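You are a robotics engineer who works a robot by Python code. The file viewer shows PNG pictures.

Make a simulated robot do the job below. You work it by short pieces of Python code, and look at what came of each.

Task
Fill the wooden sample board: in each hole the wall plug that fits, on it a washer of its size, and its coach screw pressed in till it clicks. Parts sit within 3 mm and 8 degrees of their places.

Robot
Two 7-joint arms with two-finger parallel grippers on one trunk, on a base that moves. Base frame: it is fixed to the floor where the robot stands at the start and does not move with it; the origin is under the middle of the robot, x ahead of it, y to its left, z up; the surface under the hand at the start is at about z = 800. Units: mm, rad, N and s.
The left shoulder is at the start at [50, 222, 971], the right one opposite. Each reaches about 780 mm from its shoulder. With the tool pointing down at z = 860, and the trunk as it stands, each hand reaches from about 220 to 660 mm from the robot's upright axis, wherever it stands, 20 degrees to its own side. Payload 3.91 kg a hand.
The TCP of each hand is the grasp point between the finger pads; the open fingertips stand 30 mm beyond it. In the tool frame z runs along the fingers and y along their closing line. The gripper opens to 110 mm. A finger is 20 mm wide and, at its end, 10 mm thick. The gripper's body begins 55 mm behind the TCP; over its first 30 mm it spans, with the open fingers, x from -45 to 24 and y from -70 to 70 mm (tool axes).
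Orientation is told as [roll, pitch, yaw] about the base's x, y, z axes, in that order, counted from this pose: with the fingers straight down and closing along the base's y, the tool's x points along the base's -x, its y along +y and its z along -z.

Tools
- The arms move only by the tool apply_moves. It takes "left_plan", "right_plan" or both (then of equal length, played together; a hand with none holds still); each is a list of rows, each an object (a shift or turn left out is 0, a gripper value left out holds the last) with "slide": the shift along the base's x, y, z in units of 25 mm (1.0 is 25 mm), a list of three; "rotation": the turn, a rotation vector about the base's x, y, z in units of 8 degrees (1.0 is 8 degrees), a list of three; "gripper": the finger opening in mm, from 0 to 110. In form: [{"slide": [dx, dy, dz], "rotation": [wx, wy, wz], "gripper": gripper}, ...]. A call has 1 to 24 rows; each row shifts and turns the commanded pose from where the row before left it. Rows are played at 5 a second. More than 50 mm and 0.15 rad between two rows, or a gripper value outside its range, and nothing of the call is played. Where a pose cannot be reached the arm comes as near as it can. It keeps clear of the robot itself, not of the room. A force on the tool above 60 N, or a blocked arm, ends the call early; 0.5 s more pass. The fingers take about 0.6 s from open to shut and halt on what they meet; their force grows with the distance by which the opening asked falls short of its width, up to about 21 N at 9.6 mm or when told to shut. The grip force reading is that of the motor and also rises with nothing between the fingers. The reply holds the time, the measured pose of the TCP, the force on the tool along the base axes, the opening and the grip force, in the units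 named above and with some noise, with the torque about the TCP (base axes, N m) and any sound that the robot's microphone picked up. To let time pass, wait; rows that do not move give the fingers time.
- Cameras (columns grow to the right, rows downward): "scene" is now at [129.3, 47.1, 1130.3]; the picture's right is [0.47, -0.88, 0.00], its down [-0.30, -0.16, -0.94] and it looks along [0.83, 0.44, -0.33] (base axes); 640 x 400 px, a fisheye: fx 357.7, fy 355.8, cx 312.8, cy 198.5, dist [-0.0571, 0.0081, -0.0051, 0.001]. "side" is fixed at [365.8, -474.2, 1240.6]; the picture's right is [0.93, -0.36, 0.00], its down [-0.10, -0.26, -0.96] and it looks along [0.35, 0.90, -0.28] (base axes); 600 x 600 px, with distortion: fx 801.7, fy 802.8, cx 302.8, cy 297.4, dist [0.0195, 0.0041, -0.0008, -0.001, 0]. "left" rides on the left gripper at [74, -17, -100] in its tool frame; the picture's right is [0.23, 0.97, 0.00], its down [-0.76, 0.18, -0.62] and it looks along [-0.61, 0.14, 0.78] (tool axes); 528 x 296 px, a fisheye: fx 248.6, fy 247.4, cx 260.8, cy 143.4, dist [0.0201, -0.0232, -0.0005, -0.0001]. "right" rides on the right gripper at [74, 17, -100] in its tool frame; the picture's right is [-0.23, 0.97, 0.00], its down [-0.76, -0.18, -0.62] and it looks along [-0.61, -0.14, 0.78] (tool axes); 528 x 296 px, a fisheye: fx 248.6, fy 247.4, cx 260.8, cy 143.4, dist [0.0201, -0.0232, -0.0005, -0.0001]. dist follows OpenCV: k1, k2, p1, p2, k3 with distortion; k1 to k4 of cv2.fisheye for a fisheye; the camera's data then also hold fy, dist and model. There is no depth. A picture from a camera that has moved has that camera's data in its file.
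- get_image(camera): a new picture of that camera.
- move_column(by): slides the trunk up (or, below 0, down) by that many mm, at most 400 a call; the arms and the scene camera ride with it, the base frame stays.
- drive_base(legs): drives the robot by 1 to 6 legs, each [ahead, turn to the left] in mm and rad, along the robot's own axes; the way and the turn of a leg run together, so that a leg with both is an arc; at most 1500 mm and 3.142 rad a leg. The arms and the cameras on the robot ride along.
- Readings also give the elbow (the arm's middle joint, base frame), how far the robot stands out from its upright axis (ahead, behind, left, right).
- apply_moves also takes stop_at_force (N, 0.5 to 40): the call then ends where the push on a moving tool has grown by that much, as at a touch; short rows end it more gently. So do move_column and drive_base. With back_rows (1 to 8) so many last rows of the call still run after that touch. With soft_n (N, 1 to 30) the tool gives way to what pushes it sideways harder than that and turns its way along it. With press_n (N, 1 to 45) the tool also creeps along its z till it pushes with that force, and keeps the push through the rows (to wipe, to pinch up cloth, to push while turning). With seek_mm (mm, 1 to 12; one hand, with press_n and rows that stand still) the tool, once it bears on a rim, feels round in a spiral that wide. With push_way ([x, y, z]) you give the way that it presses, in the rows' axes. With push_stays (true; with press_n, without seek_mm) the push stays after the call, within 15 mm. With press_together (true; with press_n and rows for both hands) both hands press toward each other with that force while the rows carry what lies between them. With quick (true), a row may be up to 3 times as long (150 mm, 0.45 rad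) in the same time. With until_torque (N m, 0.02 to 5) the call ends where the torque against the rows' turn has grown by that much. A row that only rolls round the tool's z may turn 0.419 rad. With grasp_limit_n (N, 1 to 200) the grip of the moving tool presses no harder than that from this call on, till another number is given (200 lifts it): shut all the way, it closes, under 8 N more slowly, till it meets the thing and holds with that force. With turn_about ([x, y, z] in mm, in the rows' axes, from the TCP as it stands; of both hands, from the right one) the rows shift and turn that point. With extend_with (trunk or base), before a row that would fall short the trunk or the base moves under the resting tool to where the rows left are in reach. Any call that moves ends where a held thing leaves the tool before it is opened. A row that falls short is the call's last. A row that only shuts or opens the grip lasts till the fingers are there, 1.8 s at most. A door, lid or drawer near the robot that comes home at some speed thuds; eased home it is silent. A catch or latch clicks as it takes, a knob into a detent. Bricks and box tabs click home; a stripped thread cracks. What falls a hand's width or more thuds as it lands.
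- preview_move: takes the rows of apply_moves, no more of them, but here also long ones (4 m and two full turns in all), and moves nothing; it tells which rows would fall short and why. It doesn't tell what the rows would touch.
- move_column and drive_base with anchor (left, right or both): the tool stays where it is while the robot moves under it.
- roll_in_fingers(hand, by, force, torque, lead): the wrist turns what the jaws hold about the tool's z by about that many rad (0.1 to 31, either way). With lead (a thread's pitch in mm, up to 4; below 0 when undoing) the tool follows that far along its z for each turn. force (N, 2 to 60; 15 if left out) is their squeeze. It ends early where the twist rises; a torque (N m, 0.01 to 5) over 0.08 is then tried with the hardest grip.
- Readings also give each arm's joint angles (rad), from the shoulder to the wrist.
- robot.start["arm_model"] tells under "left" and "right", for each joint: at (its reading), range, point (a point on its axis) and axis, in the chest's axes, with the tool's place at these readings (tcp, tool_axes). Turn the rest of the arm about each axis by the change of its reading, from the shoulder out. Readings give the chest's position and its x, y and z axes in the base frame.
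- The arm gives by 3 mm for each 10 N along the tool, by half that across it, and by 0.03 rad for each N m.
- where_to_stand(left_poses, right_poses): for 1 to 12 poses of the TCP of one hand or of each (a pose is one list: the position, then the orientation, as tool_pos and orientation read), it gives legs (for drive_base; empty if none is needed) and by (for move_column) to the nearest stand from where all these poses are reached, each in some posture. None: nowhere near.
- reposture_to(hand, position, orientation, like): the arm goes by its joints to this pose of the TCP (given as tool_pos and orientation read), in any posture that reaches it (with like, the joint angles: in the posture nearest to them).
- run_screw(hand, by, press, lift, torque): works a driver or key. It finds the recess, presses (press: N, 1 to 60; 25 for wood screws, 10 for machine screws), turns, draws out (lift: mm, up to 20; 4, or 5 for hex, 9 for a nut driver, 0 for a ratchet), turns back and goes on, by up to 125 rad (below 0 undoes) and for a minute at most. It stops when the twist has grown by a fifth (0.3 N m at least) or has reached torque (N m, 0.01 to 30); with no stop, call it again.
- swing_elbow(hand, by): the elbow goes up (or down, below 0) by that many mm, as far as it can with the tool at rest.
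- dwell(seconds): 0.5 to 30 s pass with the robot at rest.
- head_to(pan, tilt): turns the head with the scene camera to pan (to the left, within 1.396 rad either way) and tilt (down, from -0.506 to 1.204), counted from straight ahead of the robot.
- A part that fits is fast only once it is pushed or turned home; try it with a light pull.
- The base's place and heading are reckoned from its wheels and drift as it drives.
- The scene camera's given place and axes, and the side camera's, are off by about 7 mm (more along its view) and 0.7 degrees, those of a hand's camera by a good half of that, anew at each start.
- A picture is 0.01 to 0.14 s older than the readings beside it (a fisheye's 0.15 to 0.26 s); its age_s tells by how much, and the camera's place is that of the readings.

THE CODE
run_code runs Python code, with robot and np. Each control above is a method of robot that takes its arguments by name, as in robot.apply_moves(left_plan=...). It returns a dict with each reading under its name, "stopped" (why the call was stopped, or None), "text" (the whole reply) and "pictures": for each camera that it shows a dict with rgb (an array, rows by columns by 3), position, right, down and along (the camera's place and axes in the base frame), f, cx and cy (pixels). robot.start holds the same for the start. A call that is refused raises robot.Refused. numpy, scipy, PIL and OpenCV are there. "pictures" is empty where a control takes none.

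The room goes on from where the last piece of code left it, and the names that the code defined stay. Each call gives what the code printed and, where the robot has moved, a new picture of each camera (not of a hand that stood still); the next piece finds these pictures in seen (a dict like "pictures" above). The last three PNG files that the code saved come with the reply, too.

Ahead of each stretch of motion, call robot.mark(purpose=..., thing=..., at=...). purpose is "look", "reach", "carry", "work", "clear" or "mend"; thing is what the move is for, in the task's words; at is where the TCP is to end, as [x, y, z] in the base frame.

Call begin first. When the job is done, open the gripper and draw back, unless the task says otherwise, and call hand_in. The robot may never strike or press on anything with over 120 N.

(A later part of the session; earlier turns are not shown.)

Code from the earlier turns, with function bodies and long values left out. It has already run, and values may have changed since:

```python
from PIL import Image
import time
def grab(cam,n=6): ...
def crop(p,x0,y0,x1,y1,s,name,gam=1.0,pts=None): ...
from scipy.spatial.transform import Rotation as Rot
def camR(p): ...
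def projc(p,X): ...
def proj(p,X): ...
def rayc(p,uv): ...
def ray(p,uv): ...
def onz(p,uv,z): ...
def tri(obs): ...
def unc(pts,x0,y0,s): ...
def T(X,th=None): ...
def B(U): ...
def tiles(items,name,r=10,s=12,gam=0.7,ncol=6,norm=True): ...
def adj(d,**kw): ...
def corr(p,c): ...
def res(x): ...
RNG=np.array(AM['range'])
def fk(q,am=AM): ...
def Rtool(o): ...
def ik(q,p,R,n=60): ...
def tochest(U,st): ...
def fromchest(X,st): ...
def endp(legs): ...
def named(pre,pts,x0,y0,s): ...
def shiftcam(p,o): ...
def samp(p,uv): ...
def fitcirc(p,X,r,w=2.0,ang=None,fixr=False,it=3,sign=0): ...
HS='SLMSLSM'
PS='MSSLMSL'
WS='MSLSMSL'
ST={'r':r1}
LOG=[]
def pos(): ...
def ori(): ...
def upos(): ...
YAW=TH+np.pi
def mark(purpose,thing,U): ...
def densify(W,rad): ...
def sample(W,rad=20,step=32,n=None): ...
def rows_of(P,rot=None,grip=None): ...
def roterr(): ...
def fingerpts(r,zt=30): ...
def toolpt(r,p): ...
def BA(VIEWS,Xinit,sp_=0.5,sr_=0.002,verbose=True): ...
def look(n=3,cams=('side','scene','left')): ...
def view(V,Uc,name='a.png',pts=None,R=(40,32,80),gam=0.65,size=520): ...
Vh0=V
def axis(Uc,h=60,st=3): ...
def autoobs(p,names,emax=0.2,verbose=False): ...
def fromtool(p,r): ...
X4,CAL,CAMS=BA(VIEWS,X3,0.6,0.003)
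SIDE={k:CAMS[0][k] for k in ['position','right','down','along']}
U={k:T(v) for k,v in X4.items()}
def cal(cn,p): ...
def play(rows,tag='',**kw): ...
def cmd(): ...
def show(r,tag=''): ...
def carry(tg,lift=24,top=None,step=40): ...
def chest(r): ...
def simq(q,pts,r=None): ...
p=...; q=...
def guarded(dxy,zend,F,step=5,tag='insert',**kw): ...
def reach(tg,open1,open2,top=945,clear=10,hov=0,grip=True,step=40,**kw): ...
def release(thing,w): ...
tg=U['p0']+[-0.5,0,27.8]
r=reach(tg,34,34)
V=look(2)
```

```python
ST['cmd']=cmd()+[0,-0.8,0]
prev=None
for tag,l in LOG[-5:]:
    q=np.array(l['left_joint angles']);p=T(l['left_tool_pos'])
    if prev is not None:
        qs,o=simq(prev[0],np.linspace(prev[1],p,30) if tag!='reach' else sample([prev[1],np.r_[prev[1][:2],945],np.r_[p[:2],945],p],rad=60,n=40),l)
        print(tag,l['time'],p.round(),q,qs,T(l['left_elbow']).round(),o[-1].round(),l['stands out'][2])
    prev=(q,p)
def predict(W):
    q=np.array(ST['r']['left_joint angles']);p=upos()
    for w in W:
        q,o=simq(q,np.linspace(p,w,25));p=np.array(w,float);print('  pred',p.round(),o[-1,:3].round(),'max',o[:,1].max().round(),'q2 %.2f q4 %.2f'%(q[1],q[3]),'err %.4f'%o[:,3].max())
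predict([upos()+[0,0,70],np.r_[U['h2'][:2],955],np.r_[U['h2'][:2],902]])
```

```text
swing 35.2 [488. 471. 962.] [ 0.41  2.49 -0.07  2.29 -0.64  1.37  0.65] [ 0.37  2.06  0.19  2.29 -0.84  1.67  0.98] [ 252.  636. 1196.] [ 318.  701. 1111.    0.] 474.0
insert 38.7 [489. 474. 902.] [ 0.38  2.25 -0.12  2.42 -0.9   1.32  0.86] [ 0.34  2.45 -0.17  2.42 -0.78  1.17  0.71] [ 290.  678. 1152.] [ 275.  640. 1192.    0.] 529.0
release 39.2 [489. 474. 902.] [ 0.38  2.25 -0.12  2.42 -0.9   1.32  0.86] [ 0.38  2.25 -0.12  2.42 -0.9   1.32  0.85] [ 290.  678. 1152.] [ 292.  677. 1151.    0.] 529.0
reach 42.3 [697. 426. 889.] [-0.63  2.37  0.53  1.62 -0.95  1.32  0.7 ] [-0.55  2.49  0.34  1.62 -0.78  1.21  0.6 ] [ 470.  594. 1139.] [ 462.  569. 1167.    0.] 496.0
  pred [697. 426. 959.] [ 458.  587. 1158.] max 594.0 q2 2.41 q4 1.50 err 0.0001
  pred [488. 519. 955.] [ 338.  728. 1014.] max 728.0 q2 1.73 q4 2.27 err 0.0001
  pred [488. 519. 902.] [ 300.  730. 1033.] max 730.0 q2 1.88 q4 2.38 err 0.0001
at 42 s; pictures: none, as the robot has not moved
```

```python
a=cmd();tg=np.array([640,470,965.])
mark('carry','medium wall plug',np.r_[U['h2'][:2],903])
r=play(rows_of(sample([a,a+[0,0,24],[a[0],a[1],965],tg],rad=[0,(50,60)],step=36)),'lift')
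r=show(robot.drive_base(legs=[[0.0,-0.29]],anchor='left'),'turn');print(r['robot x, y, heading'],r['left_joint angles'])
if not r['stopped']:
    r=show(robot.move_column(by=-50,anchor='left'),'column');print(r['left_joint angles'],T(r['chest position']))
ST['cmd']=upos()
predict([np.r_[U['h2'][:2],955],np.r_[U['h2'][:2],902]])
V=look(4)
```

```text
lift t 44.2 U [639.1 469.5 965.3] rot [-2. -4.  1.] F [-0.3 -0.1 -0.5] w 17.6 gf 21.2 elb [ 408.  647. 1145.] q4 1.752 cz 971.7  
turn t 48.0 U [639.2 469.3 965.5] rot [ 2. -4. -4.] F [-0.4  0.7 -0.1] w 17.6 gf 21.0 elb [ 462.  661. 1032.] q4 1.937 cz 971.6  
[227.6, 188.9, -0.824] [0.749, 1.799, -0.225, 1.937, -1.199, 1.993, 0.897]
column t 49.4 U [638.9 469.  966. ] rot [-0. -5. -6.] F [-0.3  0.1 -0.3] w 17.6 gf 21.0 elb [ 458.  649. 1023.] q4 1.813 cz 921.6  
[0.457, 1.925, 0.093, 1.813, -1.082, 2.011, 0.848] [170.29 238.03 921.6 ]
  pred [488. 519. 955.] [ 289.  680. 1011.] max 683.0 q2 2.37 q4 2.21 err 0.0001
  pred [488. 519. 902.] [276. 685. 986.] max 685.0 q2 2.40 q4 2.36 err 0.0001
at 49 s; pictures: scene, right, left, side
```

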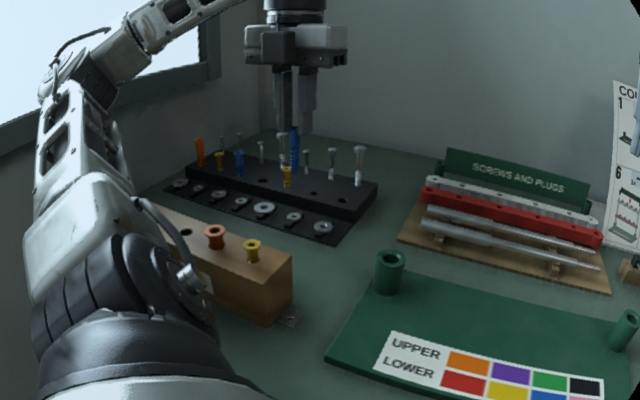

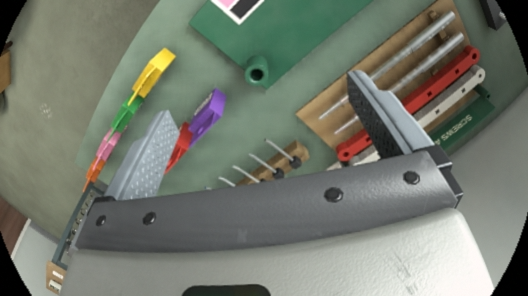

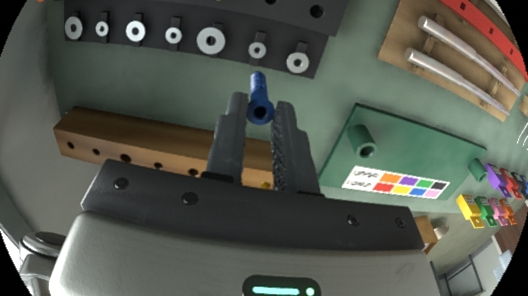

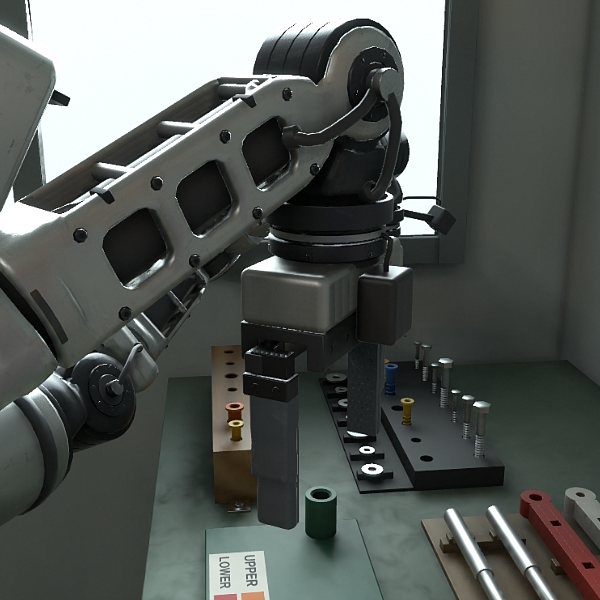

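```python
RAD={}
for i in range(7):
    RAD['h%d'%i]=dict(S=5.25,M=6.5,L=7.9)[HS[i]];RAD['p%d'%i]=dict(S=8.1,M=9.3,L=10.6)[PS[i]];RAD['w%d'%i]=dict(S=9.1,M=12.1,L=15.1)[WS[i]]
def findcirc(p,Uc,rad,search=5,ang=None,sign=0,ring=None):
    an=np.linspace(0,2*np.pi,40,endpoint=False) if ang is None else np.asarray(ang)
    d=np.c_[np.cos(an),np.sin(an),0*an];g=np.arange(-search,search+.01,0.5)
    G=np.array([[x,y,0] for x in g for y in g])+Uc
    k=np.linalg.norm(B(Uc)-p['position'])/p['f']*1.0
    a=samp(p,proj(p,B(G[:,None]+(rad-k)*d[None])));b=samp(p,proj(p,B(G[:,None]+(rad+k)*d[None])))
    sc=np.sqrt(np.linalg.norm(a-b,axis=2)).mean(1)
    X,rr,e=fitcirc(p,B(G[sc.argmax()]),rad,w=1.6,ang=ang)
    return T(X),rr,e
def offsets(p,names,search=5,verbose=True):
    out={}
    for k in names:
        q=proj(p,B(U[k]))
        if not(12<q[0]<p['rgb'].shape[1]-12 and 10<q[1]<p['rgb'].shape[0]-10): continue
        Y,rr,e=findcirc(p,U[k],RAD[k],search)
        ok=e<0.22 and abs(rr-RAD[k])<0.7
        if verbose: print('  ',k,(Y-U[k])[:2],'d %.1f e %.2f'%(2*rr,e),'' if ok else 'x')
        if ok: out[k]=Y
    return out
o=offsets(V['left'],['w%d'%i for i in range(7)]+['h4','h5','h6'],8)
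o2=offsets(V['scene'],['w%d'%i for i in range(5)]+['h2'],8)
allU=np.array([U[a+str(i)] for a in 'hpws' for i in range(7)])
crop(V['left'],0,0,420,190,3.6,'a.png',0.7,proj(V['left'],B(allU)))
crop(V['scene'],150,110,400,290,6,'b.png',0.7,proj(V['scene'],B(allU)))
q=np.array(ST['r']['left_joint angles']);p=upos()
for s_,h_ in [(None,'h2'),('p2','h3'),('p6','h4'),('p5','h5'),('p4','h6'),('w4','h6'),('w5','h5'),('w6','h4'),('w3','h3'),('w0','h2'),('w2','h1'),('w1','h0'),('s2','h0'),('s0','h1'),('s1','h2'),('s4','h3'),('s3','h4'),('s6','h5'),('s5','h6')]:
    b=np.r_[U[h_][:2],902]
    if s_:
        a=U[s_]+[0,0,28];P=sample([p,[p[0],p[1],945],[a[0],a[1],945],a,[a[0],a[1],970],[b[0],b[1],970],b],rad=[40,30,0,50,20],n=80)
    else: P=sample([p,[b[0],b[1],970],b],n=50)
    q,oo=simq(q,P);p=b;print(s_,h_,q,oo[:,1].max().round(),oo[:,2].min().round(),oo[-1,:3].round(),oo[:,3].max().round(4))
```

```text
w0 [-0.09 -0.57] d 24.6 e 0.12 
   w1 [ 0.43 -0.6 ] d 18.3 e 0.07 
   w2 [ 0.36 -0.54] d 30.3 e 0.07 
   w3 [ 0.88 -0.35] d 18.4 e 0.08 
   w4 [ 1.14 -0.11] d 24.4 e 0.05 
   w5 [1.38 0.04] d 18.4 e 0.06 
   w6 [1.26 0.58] d 30.5 e 0.06 
   h4 [1.91 0.84] d 14.8 e 0.21 
   h5 [1.3  0.86] d 11.0 e 0.09 
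   h6 [2.32 0.51] d 12.0 e 0.06 
   w0 [ 0.69 -1.89] d 24.9 e 0.22 
   w1 [ 1.64 -1.79] d 19.2 e 0.22 x
   w2 [ 1.96 -2.08] d 30.3 e 0.13 
   w3 [ 1.86 -2.43] d 18.1 e 0.14 
   w4 [ 2.37 -2.64] d 24.4 e 0.11 
   h2 [ 2.59 -0.89] d 13.6 e 0.13 
None h2 [ 1.32  2.4  -0.7   2.36 -0.91  1.9   0.72] 684.0 989.0 [274. 684. 989.] 0.0001
p2 h3 [ 1.34  2.52 -0.81  2.27 -1.    1.9   0.48] 684.0 989.0 [242. 675. 989.] 0.0001
p6 h4 [ 1.37  2.57 -0.89  2.15 -1.09  1.93  0.3 ] 681.0 981.0 [228. 672. 981.] 0.0001
p5 h5 [ 1.42  2.57 -0.95  2.02 -1.2   1.98  0.14] 680.0 970.0 [227. 674. 970.] 0.0186
p4 h6 [ 1.41  2.57 -1.    1.86 -1.28  1.99 -0.04] 680.0 970.0 [227. 674. 970.] 0.0178
w4 h6 [ 1.41  2.57 -1.    1.86 -1.28  1.99 -0.04] 683.0 970.0 [227. 674. 970.] 0.0181
w5 h5 [ 1.42  2.57 -0.95  2.02 -1.2   1.98  0.14] 686.0 970.0 [227. 674. 970.] 0.0193
w6 h4 [ 1.37  2.57 -0.89  2.15 -1.09  1.93  0.3 ] 688.0 970.0 [228. 672. 981.] 0.0001
w3 h3 [ 1.34  2.52 -0.81  2.27 -1.    1.9   0.48] 679.0 981.0 [241. 675. 989.] 0.0001
w0 h2 [ 1.32  2.4  -0.7   2.36 -0.91  1.9   0.72] 684.0 988.0 [275. 684. 988.] 0.0001
w2 h1 [ 1.23  2.27 -0.55  2.43 -0.83  1.85  0.95] 686.0 988.0 [317. 686. 999.] 0.0001
w1 h0 [ 1.06  2.06 -0.32  2.46 -0.78  1.83  1.23] 686.0 999.0 [ 382.  681. 1004.] 0.0001
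s2 h0 [ 1.06  2.06 -0.32  2.46 -0.78  1.83  1.23] 681.0 1004.0 [ 382.  681. 1004.] 0.0001
s0 h1 [ 1.26  2.23 -0.56  2.43 -0.84  1.88  0.98] 689.0 990.0 [325. 689. 990.] 0.0001
s1 h2 [ 1.32  2.41 -0.7   2.36 -0.91  1.89  0.71] 689.0 989.0 [274. 684. 989.] 0.0001
s4 h3 [ 1.33  2.52 -0.81  2.27 -1.    1.9   0.48] 684.0 989.0 [241. 675. 990.] 0.0001
s3 h4 [ 1.37  2.57 -0.89  2.15 -1.09  1.93  0.3 ] 677.0 981.0 [228. 672. 981.] 0.0001
s6 h5 [ 1.42  2.57 -0.95  2.02 -1.2   1.98  0.14] 681.0 970.0 [227. 674. 970.] 0.019
s5 h6 [ 1.41  2.57 -1.    1.86 -1.28  1.99 -0.04] 681.0 970.0 [227. 674. 970.] 0.0173
at 49 s; pictures: a.png, b.png
```

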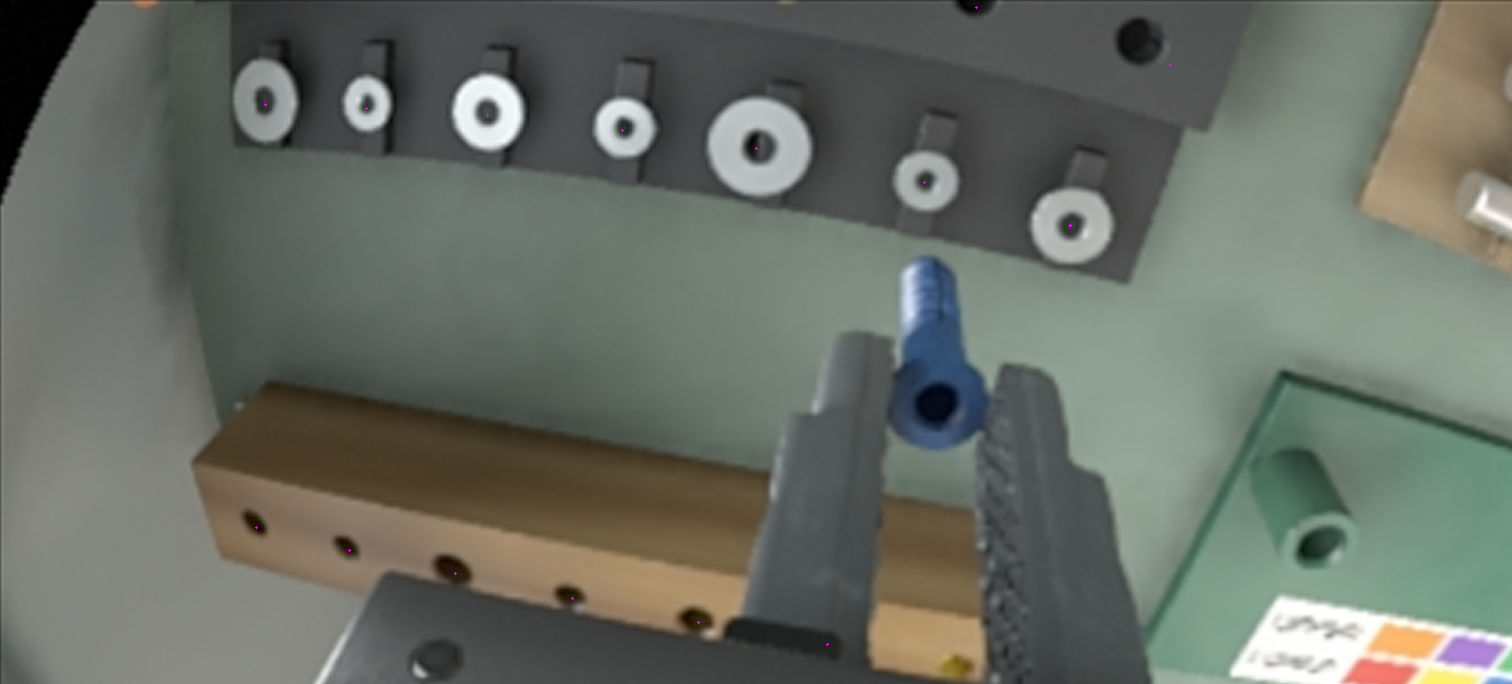

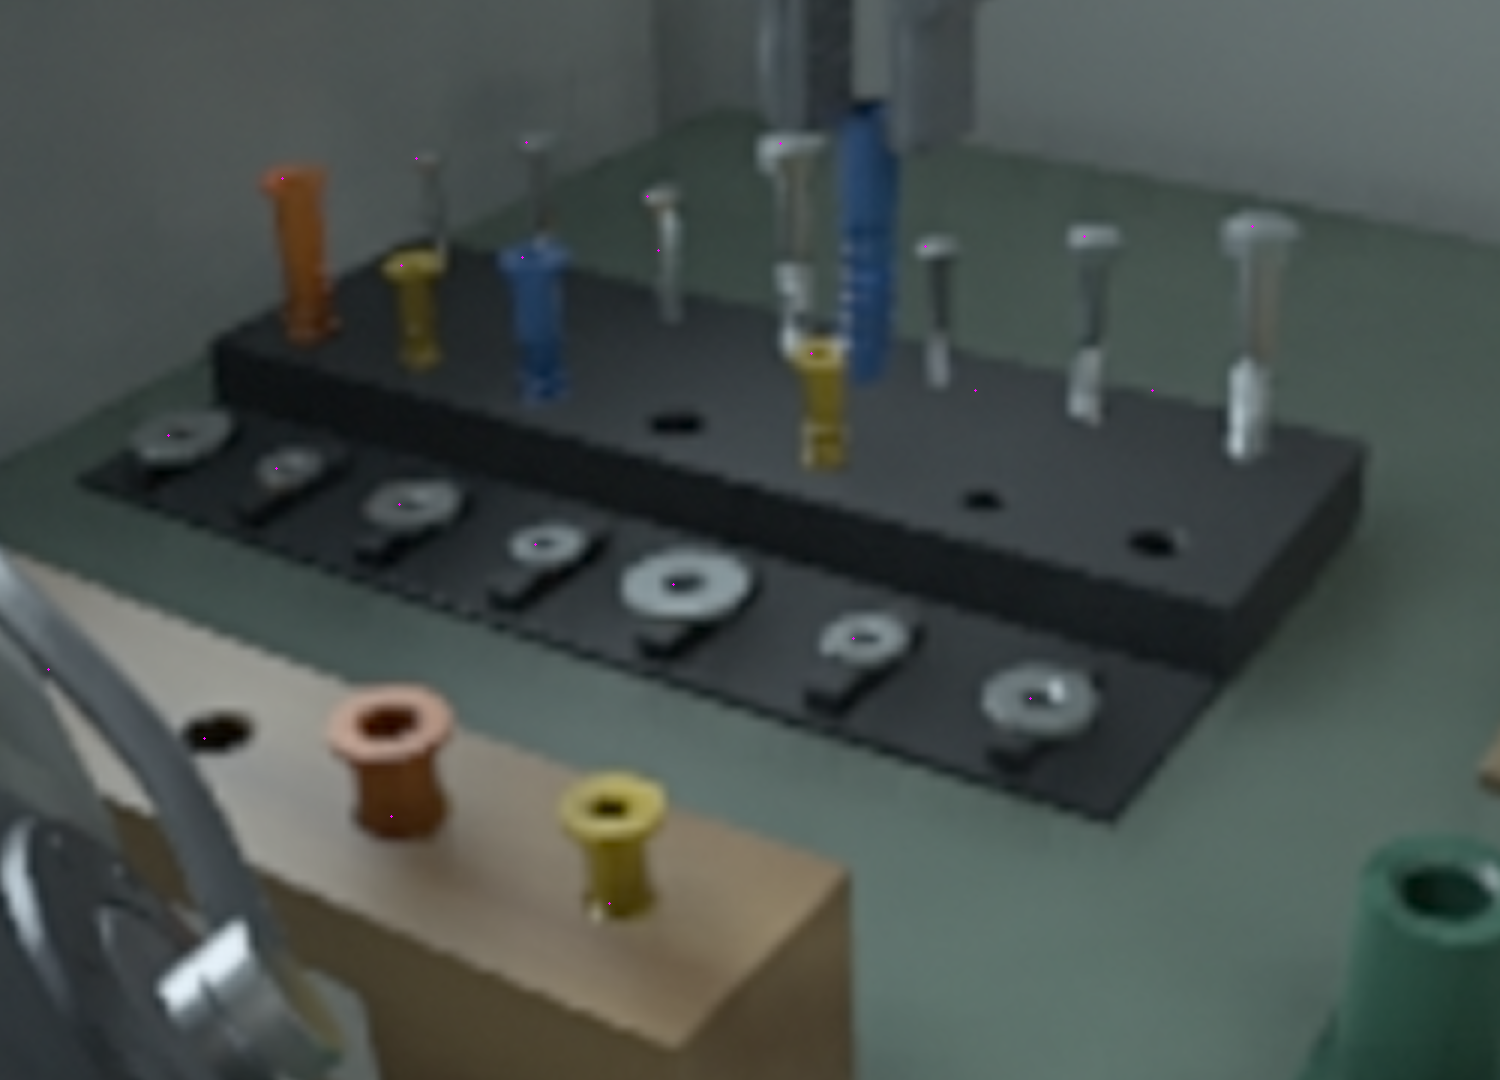

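```python
def shiftmap(du,dv,yaw,c=(640,520)):
    global SIDE
    c=np.array([c[0],c[1],0.]);Rz=Rot.from_rotvec([0,0,yaw]).as_matrix();f=lambda X:Rz@(X-c)+c+[du,dv,0]
    for k in U: U[k]=f(U[k])
    SIDE={k:(B(f(T(v))) if k=='position' else Rz@v) for k,v in SIDE.items()}
shiftmap(0.7,-0.7,-0.004)
mark('carry','medium wall plug',np.r_[U['h2'][:2],903])
r=show(robot.swing_elbow(hand='left',by=110),'swing');print(r['left_joint angles'])
q=np.array(ST['r']['left_joint angles']);p=upos()
for s_,h_ in [(None,'h2'),('p2','h3'),('p6','h4'),('p5','h5'),('p4','h6'),('w4','h6'),('w5','h5'),('w6','h4'),('w3','h3'),('w0','h2'),('w2','h1'),('w1','h0'),('s2','h0'),('s0','h1'),('s1','h2'),('s4','h3'),('s3','h4'),('s6','h5'),('s5','h6')]:
    b=np.r_[U[h_][:2],902]
    if s_:
        a=U[s_]+[0,0,28];P=sample([p,[p[0],p[1],945],[a[0],a[1],945],a,[a[0],a[1],970],[b[0],b[1],970],b],rad=[40,30,0,50,20],n=80)
    else: P=sample([p,[b[0],b[1],970],b],n=50)
    q,oo=simq(q,P);p=b;print(s_,h_,q,oo[:,1].max().round(),oo[:,2].min().round(),oo[-1,:3].round(),oo[:,3].max().round(4))
```

```text
swing t 50.7 U [638.9 469.1 965.5] rot [ 2. -4. -4.] F [-0.1 -0.9 -0.4] w 17.6 gf 21.2 elb [ 380.  601. 1138.] q4 1.815 cz 921.6  
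[0.379, 2.436, -0.272, 1.815, -0.75, 1.585, 0.52]
None h2 [ 1.15  2.56 -0.69  2.36 -0.87  1.73  0.58] 660.0 1034.0 [ 243.  660. 1034.] 0.0001
p2 h3 [ 1.28  2.57 -0.81  2.26 -0.98  1.84  0.44] 667.0 1005.0 [ 233.  667. 1005.] 0.0001
p6 h4 [ 1.37  2.57 -0.89  2.15 -1.09  1.93  0.3 ] 676.0 983.0 [228. 672. 983.] 0.0001
p5 h5 [ 1.41  2.57 -0.95  2.01 -1.2   1.98  0.13] 680.0 972.0 [227. 673. 972.] 0.0141
p4 h6 [ 1.4   2.57 -1.    1.86 -1.28  1.98 -0.04] 680.0 972.0 [227. 673. 973.] 0.0126
w4 h6 [ 1.4   2.57 -1.    1.86 -1.28  1.98 -0.04] 682.0 973.0 [227. 673. 973.] 0.0129
w5 h5 [ 1.41  2.57 -0.95  2.01 -1.2   1.98  0.13] 685.0 972.0 [227. 673. 972.] 0.0148
w6 h4 [ 1.37  2.57 -0.89  2.15 -1.09  1.93  0.3 ] 687.0 972.0 [228. 672. 983.] 0.0001
w3 h3 [ 1.34  2.52 -0.81  2.26 -1.    1.9   0.48] 678.0 983.0 [242. 675. 989.] 0.0001
w0 h2 [ 1.32  2.4  -0.7   2.36 -0.92  1.9   0.72] 684.0 988.0 [275. 684. 988.] 0.0001
w2 h1 [ 1.23  2.27 -0.55  2.42 -0.83  1.85  0.95] 686.0 988.0 [317. 686. 999.] 0.0001
w1 h0 [ 1.06  2.06 -0.32  2.46 -0.78  1.83  1.23] 686.0 999.0 [ 382.  681. 1004.] 0.0001
s2 h0 [ 1.06  2.06 -0.32  2.46 -0.78  1.83  1.23] 681.0 1004.0 [ 382.  681. 1004.] 0.0001
s0 h1 [ 1.26  2.23 -0.56  2.42 -0.84  1.88  0.98] 689.0 990.0 [326. 689. 990.] 0.0001
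s1 h2 [ 1.32  2.4  -0.7   2.36 -0.92  1.89  0.71] 689.0 989.0 [274. 683. 989.] 0.0001
s4 h3 [ 1.33  2.52 -0.81  2.26 -1.    1.89  0.48] 683.0 989.0 [242. 675. 990.] 0.0001
s3 h4 [ 1.37  2.57 -0.89  2.15 -1.09  1.93  0.3 ] 677.0 983.0 [228. 672. 983.] 0.0001
s6 h5 [ 1.41  2.57 -0.95  2.01 -1.2   1.98  0.13] 680.0 972.0 [227. 673. 972.] 0.0145
s5 h6 [ 1.4   2.57 -1.    1.86 -1.28  1.98 -0.04] 681.0 972.0 [227. 673. 973.] 0.0121
at 51 s; pictures: scene, side
```

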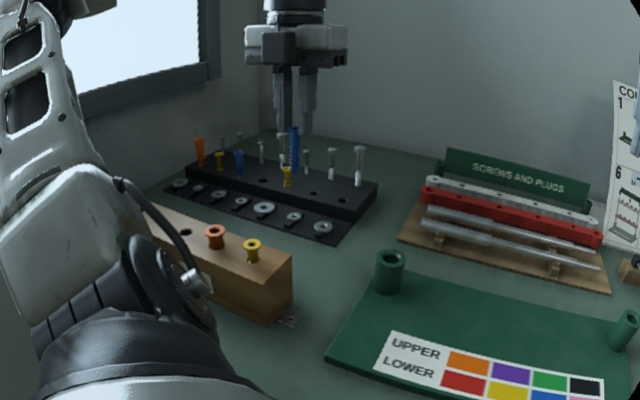

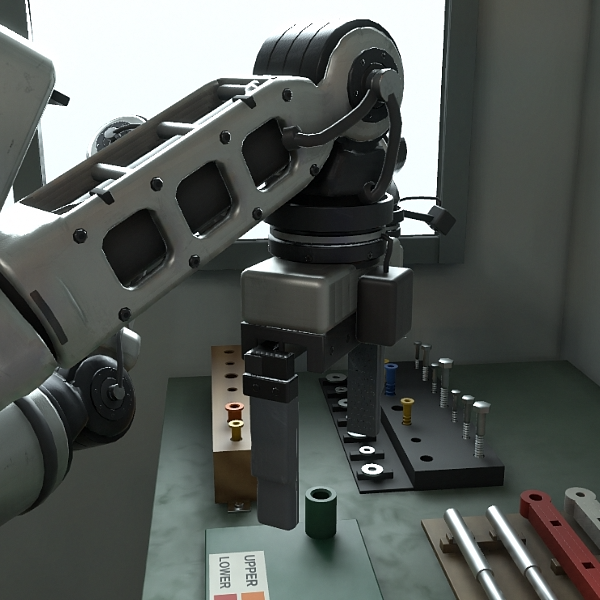

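```python
def prev(W):
    P=np.r_[[cmd()],np.array(W,float)];return robot.preview_move(left_plan=rows_of(P))['text']
for k,z in [('h2',955),('h3',945),('h4',965),('h5',945),('h6',955),('h4',995),('h6',985),('h6',1020),('h0',900),('h0',870),('s6',920),('s5',930)]:
    print(k,z,prev([np.r_[U[k][:2],965],np.r_[U[k][:2],z]]))
def best(Uc,cz):
    c,Rc=chest(ST['r']);c=np.r_[c[:2],cz];bst=(-1,None)
    for q0 in [[0.2,2.3,0,2.2,-.7,1.3,.8],[.6,2.3,-.4,2.2,-.8,1.5,.6],[.8,2.5,-.7,2.2,-.9,1.5,.4],[1,2.45,-.8,2.2,-1,1.6,.3],[1.15,2.45,-.9,2.2,-1,1.7,.3],[1.3,2.45,-1,2.1,-1.1,1.8,.2],[1.4,2.4,-1.1,2,-1.3,1.9,.1]]:
        q,e=ik(q0,Rc.T@(B(Uc)-c),Rc.T@Rtool([0,0,YAW]));m=np.minimum(q-RNG[:,0],RNG[:,1]-q).min()
        if e<1e-3 and m>bst[0]: bst=(m,q)
    return bst[0]
for cz in (921,945,971,1000,1030):
    print(cz,[(k,z,round(best(np.r_[U[k][:2],z],cz),2)) for k,z in [('h0',903),('h1',903),('h2',900),('h3',900),('h2',985),('h4',995),('h6',985),('h6',900)]])
```

```text
h2 955 every row is in reach
h3 945 every row is in reach
h4 965 every row is in reach
h5 945 left hand would fall short: row 1, 2 (row 1: joint 2, 6 at its end (1 is at the shoulder); short by 13.0 mm and 0.0 rad; another posture of the arm reaches the last pose; with extend_with the robot looks for a place from which the rows are in reach)
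h6 955 left hand would fall short: row 1, 2 (row 1: joint 2, 6 at its end (1 is at the shoulder); short by 16.0 mm and 0.0 rad; another posture of the arm reaches the last pose; with extend_with the robot looks for a place from which the rows are in reach)
h4 995 left hand would fall short: row 2 (row 2: joint 2, 6 at its end (1 is at the shoulder); short by 28.0 mm and 0.0 rad; another posture of the arm reaches the last pose; with extend_with the robot looks for a place from which the rows are in reach)
h6 985 left hand would fall short: row 1, 2 (row 1: joint 2, 6 at its end (1 is at the shoulder); short by 16.0 mm and 0.0 rad; another posture of the arm reaches the last pose; with extend_with the robot looks for a place from which the rows are in reach)
h6 1020 left hand would fall short: row 1, 2 (row 1: joint 2, 6 at its end (1 is at the shoulder); short by 16.0 mm and 0.0 rad; another posture of the arm reaches the last pose; with extend_with the robot looks for a place from which the rows are in reach)
h0 900 every row is in reach
h0 870 left hand would fall short: row 2 (row 2: joint 4 at its end (1 is at the shoulder); short by 13.0 mm and 0.0 rad; the last pose is in reach with the trunk moved by -50.0 mm; with extend_with the robot looks for a place from which the rows are in reach)
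s6 920 every row is in reach
s5 930 every row is in reach
921 [('h0', 903, np.float64(0.06)), ('h1', 903, np.float64(0.09)), ('h2', 900, np.float64(0.11)), ('h3', 900, np.float64(0.06)), ('h2', 985, np.float64(0.05)), ('h4', 995, -1), ('h6', 985, -1), ('h6', 900, np.float64(0.01))]
945 [('h0', 903, -1), ('h1', 903, np.float64(0.03)), ('h2', 900, np.float64(0.1)), ('h3', 900, np.float64(0.06)), ('h2', 985, np.float64(0.07)), ('h4', 995, -1), ('h6', 985, -1), ('h6', 900, np.float64(0.01))]
971 [('h0', 903, -1), ('h1', 903, -1), ('h2', 900, np.float64(0.04)), ('h3', 900, np.float64(0.04)), ('h2', 985, np.float64(0.07)), ('h4', 995, np.float64(0.01)), ('h6', 985, np.float64(0.0)), ('h6', 900, np.float64(0.01))]
1000 [('h0', 903, -1), ('h1', 903, -1), ('h2', 900, -1), ('h3', 900, np.float64(0.02)), ('h2', 985, np.float64(0.1)), ('h4', 995, np.float64(0.02)), ('h6', 985, np.float64(0.01)), ('h6', 900, np.float64(0.01))]
1030 [('h0', 903, -1), ('h1', 903, -1), ('h2', 900, -1), ('h3', 900, np.float64(0.0)), ('h2', 985, np.float64(0.1)), ('h4', 995, np.float64(0.02)), ('h6', 985, np.float64(0.01)), ('h6', 900, -1)]
at 51 s; pictures: scene, side
```

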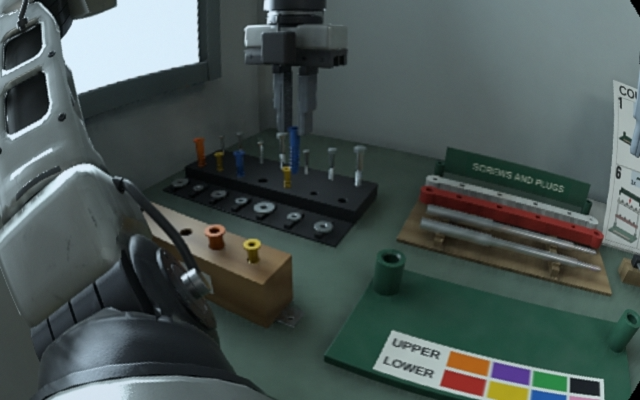

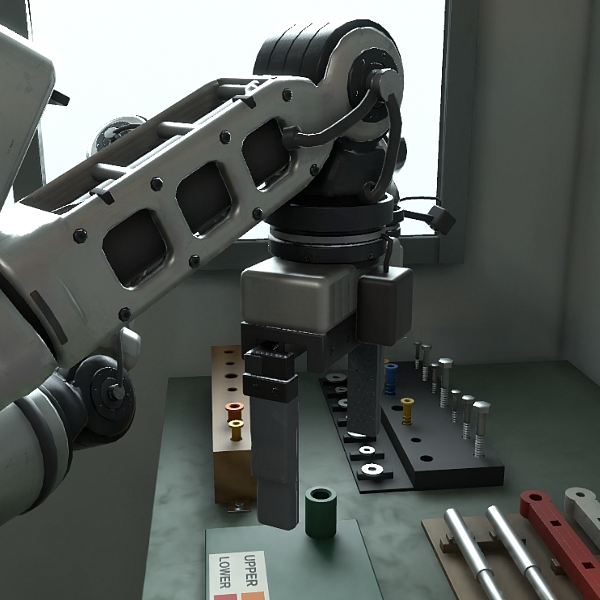

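```python
def swivel_set(Pc,yawc):
    # feasible postures of the present branch for a TCP in chest axes, by walking the null space
    R=Rtool([0,0,yawc]);global RNG
    keep=RNG;RNG=keep+[-0.6,0.6];out=[]
    try:
        q,e=ik([0.3,2.3,-0.1,2.0,-.8,1.4,.7],Pc,R,40)
        if e>1e-3: return out
        for sg in (1,-1):
            qq=q.copy();last=None
            for _ in range(22):
                t,Rc,pts,axs=fk(qq);m=np.minimum(qq-keep[:,0],keep[:,1]-qq);out.append((m.min(),pts[3],qq.copy()))
                J=np.vstack([np.cross(axs,t-pts).T/300,axs.T]);n=np.linalg.svd(J)[2][-1]
                n*=np.sign(n@last) if last is not None else sg*np.sign(n[5]);last=n
                qq,e=ik(qq+0.13*n,Pc,R,3)
                if (sg==1 and qq[5]>2.02) or (sg==-1 and qq[1]>2.58): break
    finally: RNG=keep
    return out
TG=[('h0',903),('h0',975),('h1',992),('h3',902),('h4',992),('h6',902),('h6',982),('s6',915)]
def evalstand(st,TG=TG):
    o=[]
    for k,z in TG:
        s=swivel_set(tochest(np.r_[U[k][:2],z],st),np.pi-st[2])
        f=[x for x in s if x[0]>0]
        o.append((round(float(max([x[0] for x in s],default=-1)),2),int(max([fromchest(x[1],st)[1] for x in f],default=0))))
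    return o
def center(us,vs,h): return us-50*np.cos(h)+222.2*np.sin(h),vs-50*np.sin(h)-222.2*np.cos(h)
t=time.time()
for us,vs in [(305,400),(325,400)]:
    for h in (0,-0.15,-0.3,-0.45):
        for z in (925,):
            c=center(us,vs,h);print(us,vs,h,z,np.round(c),evalstand((c[0],c[1],h,z)))
print(time.time()-t)
# trunk front as seen by the hand camera
print(T(tri([(Vh0['left'],(342,146)),(CAMS[9],(342,146))])[0]) if False else '')
crop(Vh0['left'],230,110,380,210,8,'a.png',0.6);
```

```text
305 400 0 925 [255. 178.] [(0.11, 678), (0.31, 664), (0.25, 670), (0.3, 693), (0.22, 656), (0.35, 682), (0.22, 664), (0.18, 604)]
305 400 -0.15 925 [222. 188.] [(0.11, 678), (0.29, 664), (0.24, 668), (0.3, 691), (0.17, 651), (0.28, 684), (0.17, 658), (0.27, 604)]
305 400 -0.3 925 [192. 203.] [(0.11, 678), (0.28, 664), (0.21, 670), (0.25, 693), (0.1, 656), (0.21, 681), (0.14, 661), (0.32, 604)]
305 400 -0.45 925 [163. 222.] [(0.11, 678), (0.26, 664), (0.18, 670), (0.17, 691), (0.07, 661), (0.13, 684), (0.06, 655), (0.35, 604)]
325 400 0 925 [275. 178.] [(0.06, 681), (0.27, 667), (0.25, 670), (0.25, 686), (0.2, 654), (0.33, 677), (0.2, 651), (0.28, 629)]
325 400 -0.15 925 [242. 188.] [(0.06, 681), (0.27, 667), (0.23, 671), (0.25, 688), (0.15, 649), (0.26, 679), (0.16, 655), (0.32, 629)]
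325 400 -0.3 925 [212. 203.] [(0.06, 681), (0.27, 667), (0.19, 667), (0.23, 687), (0.08, 654), (0.17, 677), (0.1, 658), (0.36, 629)]
325 400 -0.45 925 [183. 222.] [(0.06, 681), (0.24, 667), (0.16, 665), (0.13, 684), (0.04, 647), (0.08, 675), (0.04, 653), (0.38, 629)]
1.109281063079834
at 51 s; pictures: a.png
```

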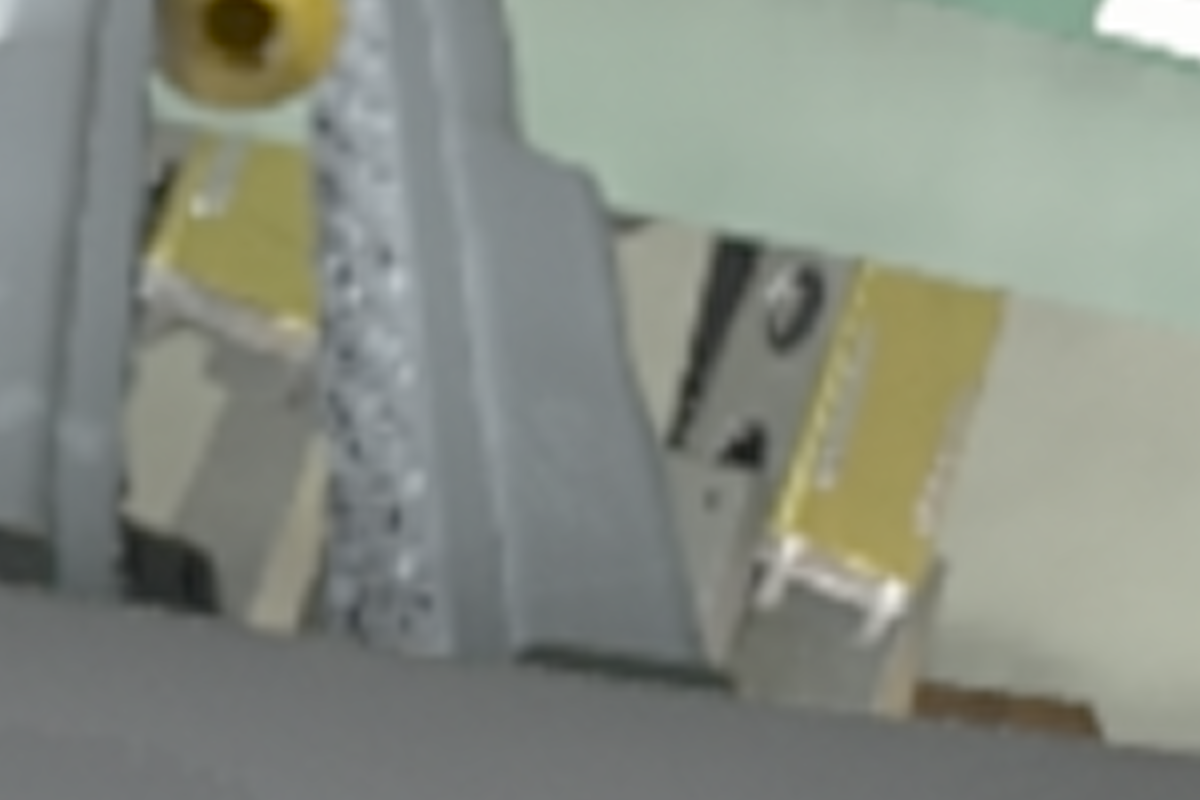

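```python
a=cmd();tg=np.r_[U['h2'][:2]+[0.7,0],953]
mark('carry','medium wall plug',np.r_[U['h2'][:2],903])
r=play(rows_of(sample([a,[tg[0],tg[1],a[2]],tg],rad=[(70,12)],step=36),rot=roterr()*[0,0,1])+[{}],'carry');print(tg,r['left_joint angles'])
V=look(3);view(V,U['h2']+[0,0,30],pts=axis(U['h2'],71,5),R=(42,42,50));
o=offsets(V['left'],['h3','h4','h5','h6'])
```

```text
carry t 52.7 U [489.8 519.9 952.7] rot [-0. -4. -4.] F [0.6 0.6 0.1] w 17.6 gf 20.8 elb [ 268.  671. 1031.] q4 2.218 cz 921.5  
[489.14 519.   953.  ] [1.141, 2.457, -0.496, 2.218, -0.789, 1.92, 0.654]
   h3 [0.26 1.01] d 11.3 e 0.18 
   h4 [0.14 0.75] d 16.0 e 0.17 
   h5 [0.31 0.34] d 10.8 e 0.08 
   h6 [0.3  0.34] d 12.9 e 0.10
at 53 s; pictures: scene, left, side, a.png
```

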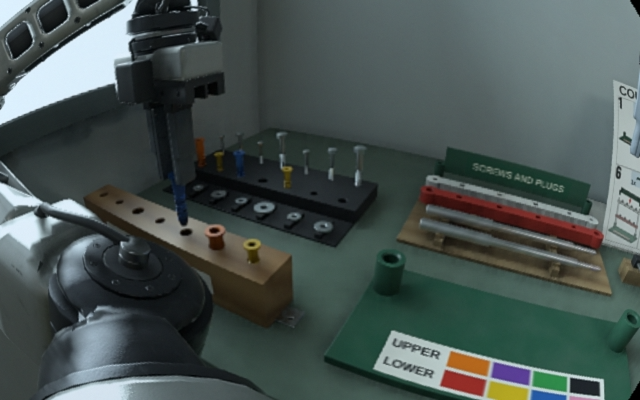

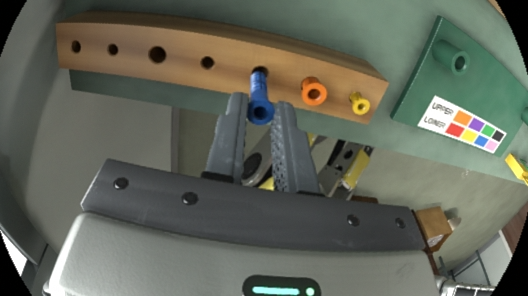

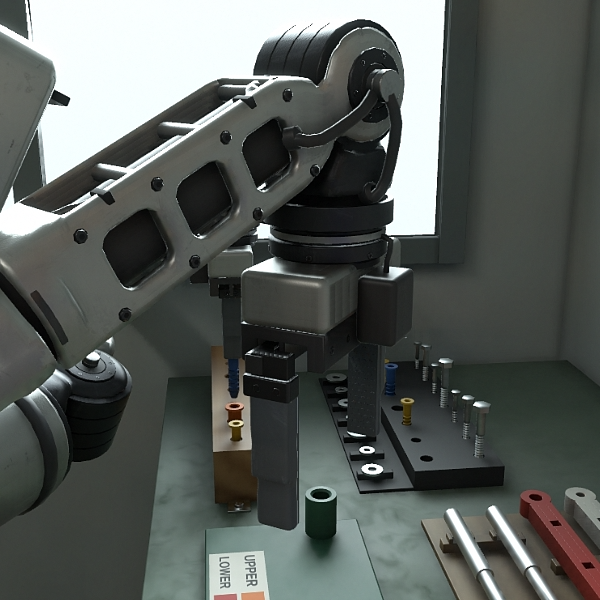

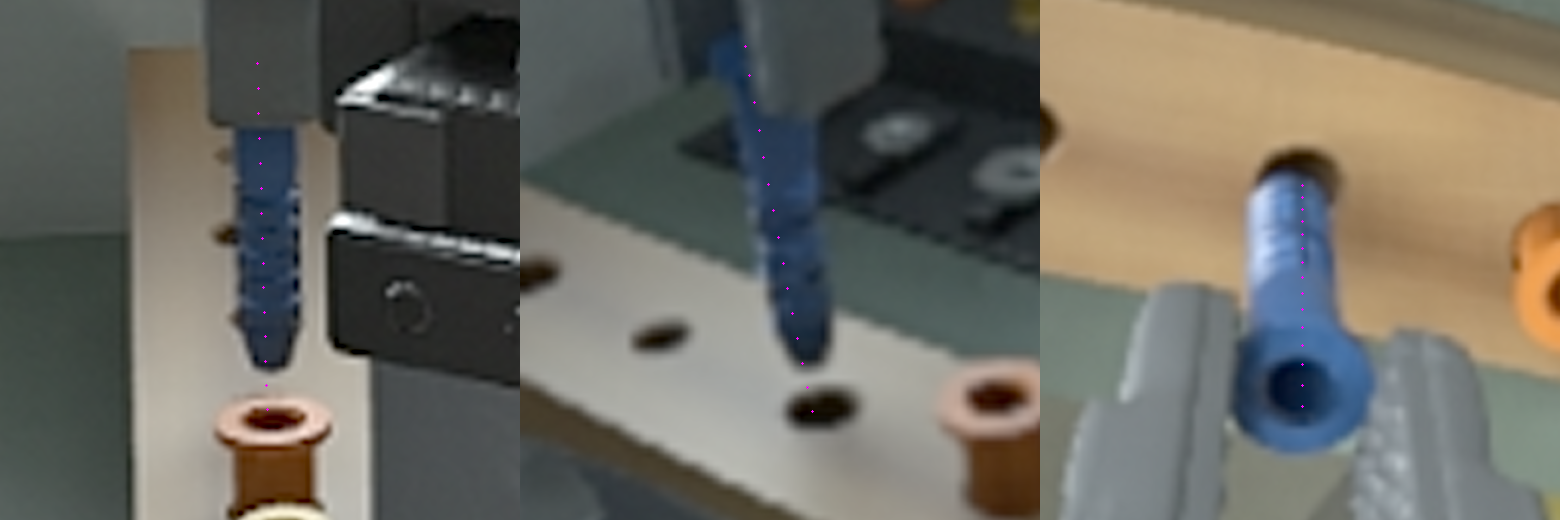

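```python
r=guarded([-0.9,-0.9],897,6)
V=look(2);view(V,U['h2']+[0,0,10],R=(30,30,50));
```

```text
insert t 55.8 U [488.4 518.5 903. ] rot [-0. -4. -4.] F [ 0.1 -0.2  0.1] w 17.6 gf 21.1 elb [ 260.  678. 1009.] q4 2.36 cz 921.4 STOP:stopped in row 12 (left hand): the force on the tool changed by as much as was asked; the commanded pose now l
at 56 s; pictures: scene, left, side, a.png
```

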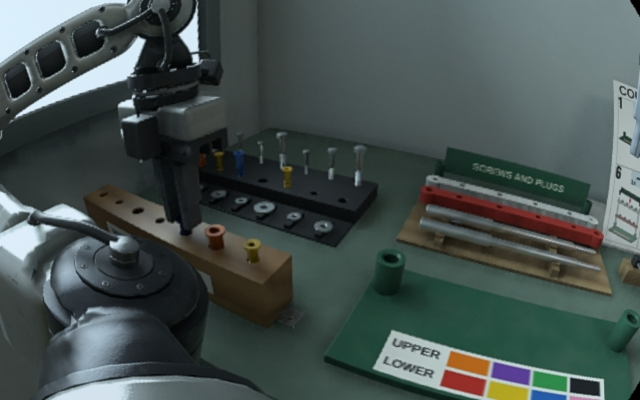

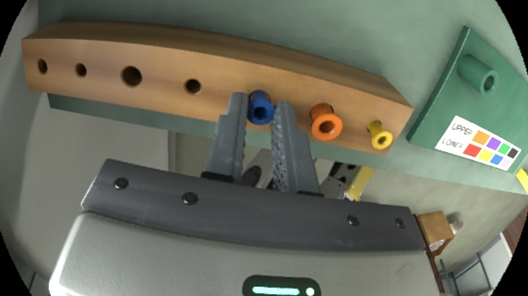

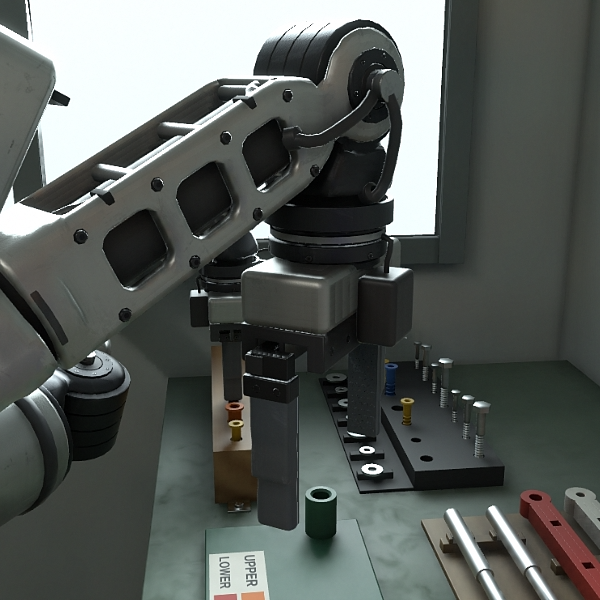

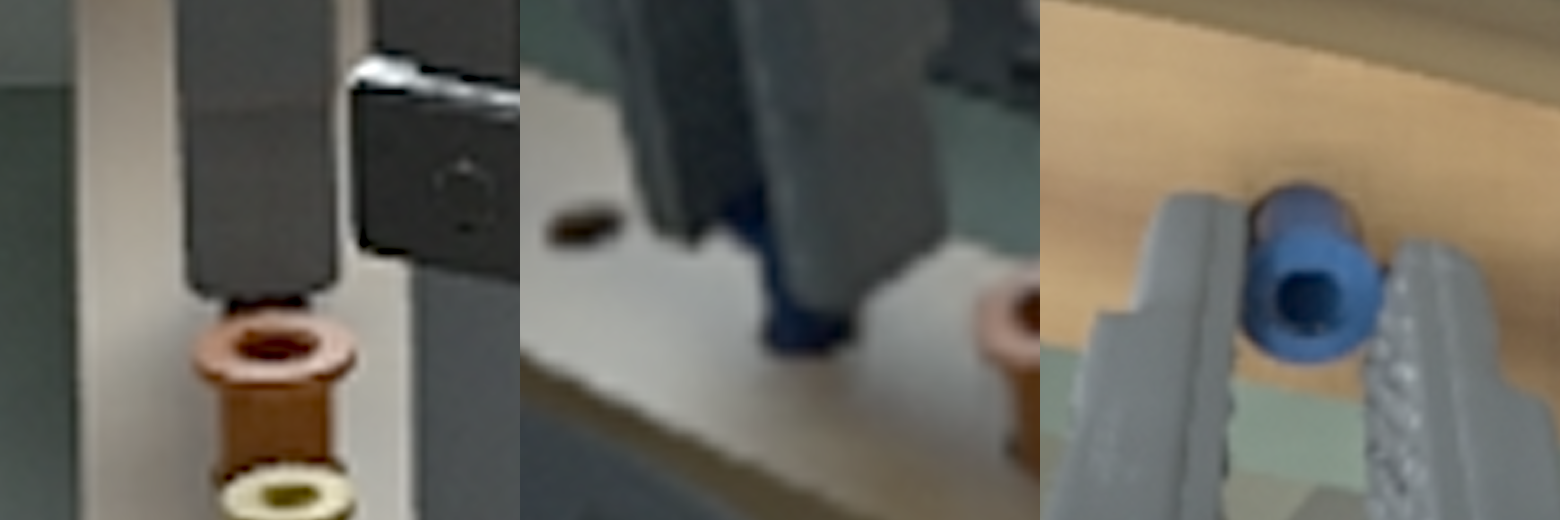

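```python
release('medium wall plug',38)
tg=U['w0']+[0,0,27.5]
mark('reach','medium washer',tg)
r=reach(tg,38,38,top=930,hov=16);print(tg)
V=look(3);view(V,U['w0'],R=(30,30,50),pts=[U['w0']]);
o=offsets(V['left'],['w0','w1','w2','w3'])
```

```text
release t 56.3 U [488.4 518.5 902.9] rot [-0. -4. -4.] F [ 0.3 -0.3  0. ] w 38.2 gf 0.1 elb [ 260.  678. 1009.] q4 2.36 cz 921.5  {'left_mean force': [-0.03, -0.46, 0.18]}
reach t 58.7 U [636.9 427.  854.5] rot [-0. -4. -4.] F [0.2 0.6 0.9] w 38.2 gf 0.1 elb [ 449.  644. 1046.] q4 2.082 cz 921.5  
[637.24 426.35 839.28]
   w0 [0.56 0.61] d 23.9 e 0.11 
   w1 [ 0.77 -0.11] d 17.9 e 0.10 
   w2 [ 0.47 -0.81] d 29.7 e 0.06 
   w3 [ 0.85 -1.34] d 17.9 e 0.08
at 59 s; pictures: scene, left, side, a.png
```

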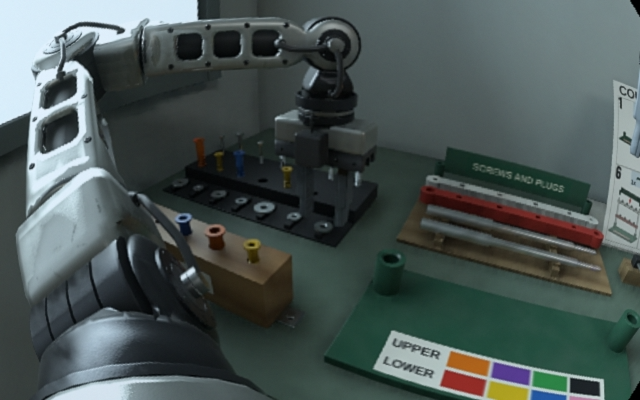

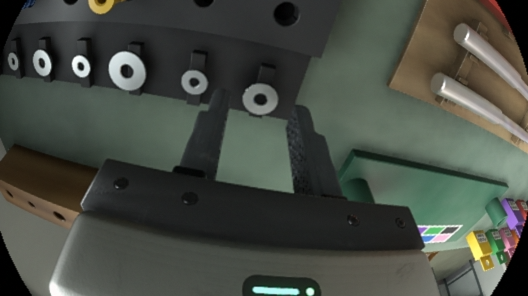

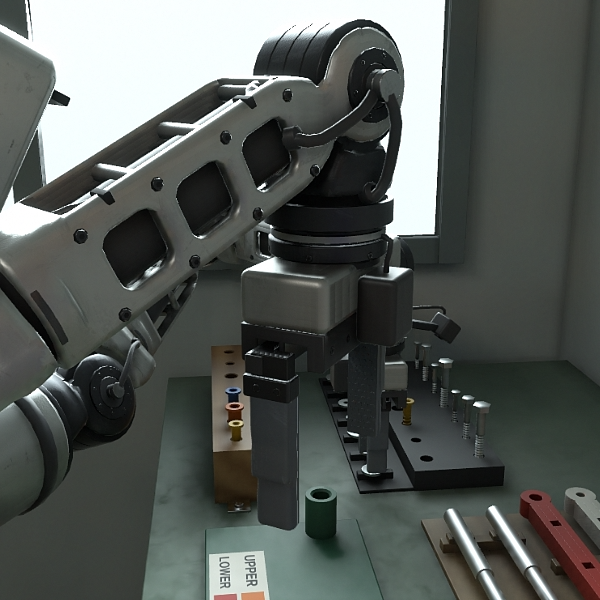

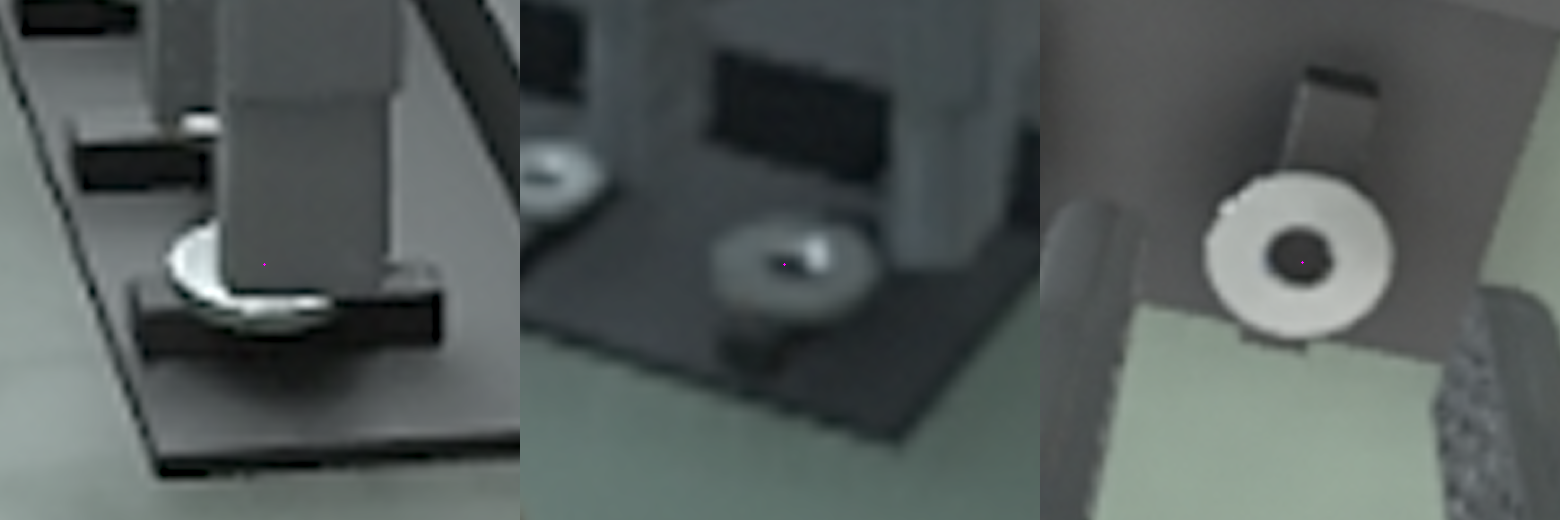

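```python
HV=[(V,o)]
def gripdown(tg,n=3):
    a=cmd();d=tg-upos();return play(rows_of(sample([a,a+d],n=n))+[{'gripper':0}],'grip')
r=gripdown(U['w0']+[0,0.5,27.0])
Vg=look(2);g=upos()-U['w0'];print('grip offset',g)
i1=view(Vg,U['w0'],None,R=(30,30,50))
if 21<r['left_grip_width']<25:
    tg=np.r_[U['h2'][:2]+[g[0],0],875+3+g[2]+10]
    mark('carry','medium washer',tg-[0,0,10])
    r=carry(tg,lift=10,top=935);print(tg)
V=look(3);i2=view(V,U['h2']+[0,0,25],None,R=(30,30,50),pts=axis(U['h2'],36,3))
Image.fromarray(np.vstack([i1,i2])).save('a.png')
o=offsets(V['left'],['h3','h4','h5','h6'])
```

```text
grip t 60.2 U [638.3 426.9 840.4] rot [-0. -4. -4.] F [0.2 0.3 0. ] w 22.9 gf 20.8 elb [ 451.  645. 1044.] q4 2.101 cz 921.5  
grip offset [ 1.01  0.53 28.62]
carry t 62.6 U [490.5 518.3 916.2] rot [-0. -4. -6.] F [ 0.3 -0.2 -0.6] w 22.9 gf 21.5 elb [ 263.  674. 1014.] q4 2.321 cz 921.7  
[489.45 519.   916.62]
   h3 [ 1.13 -0.68] d 10.6 e 0.19 
   h4 [ 0.92 -1.07] d 15.5 e 0.08 
   h5 [ 1.12 -1.6 ] d 10.7 e 0.14 
   h6 [ 1.09 -1.84] d 12.7 e 0.10
at 63 s; pictures: scene, left, side, a.png
```

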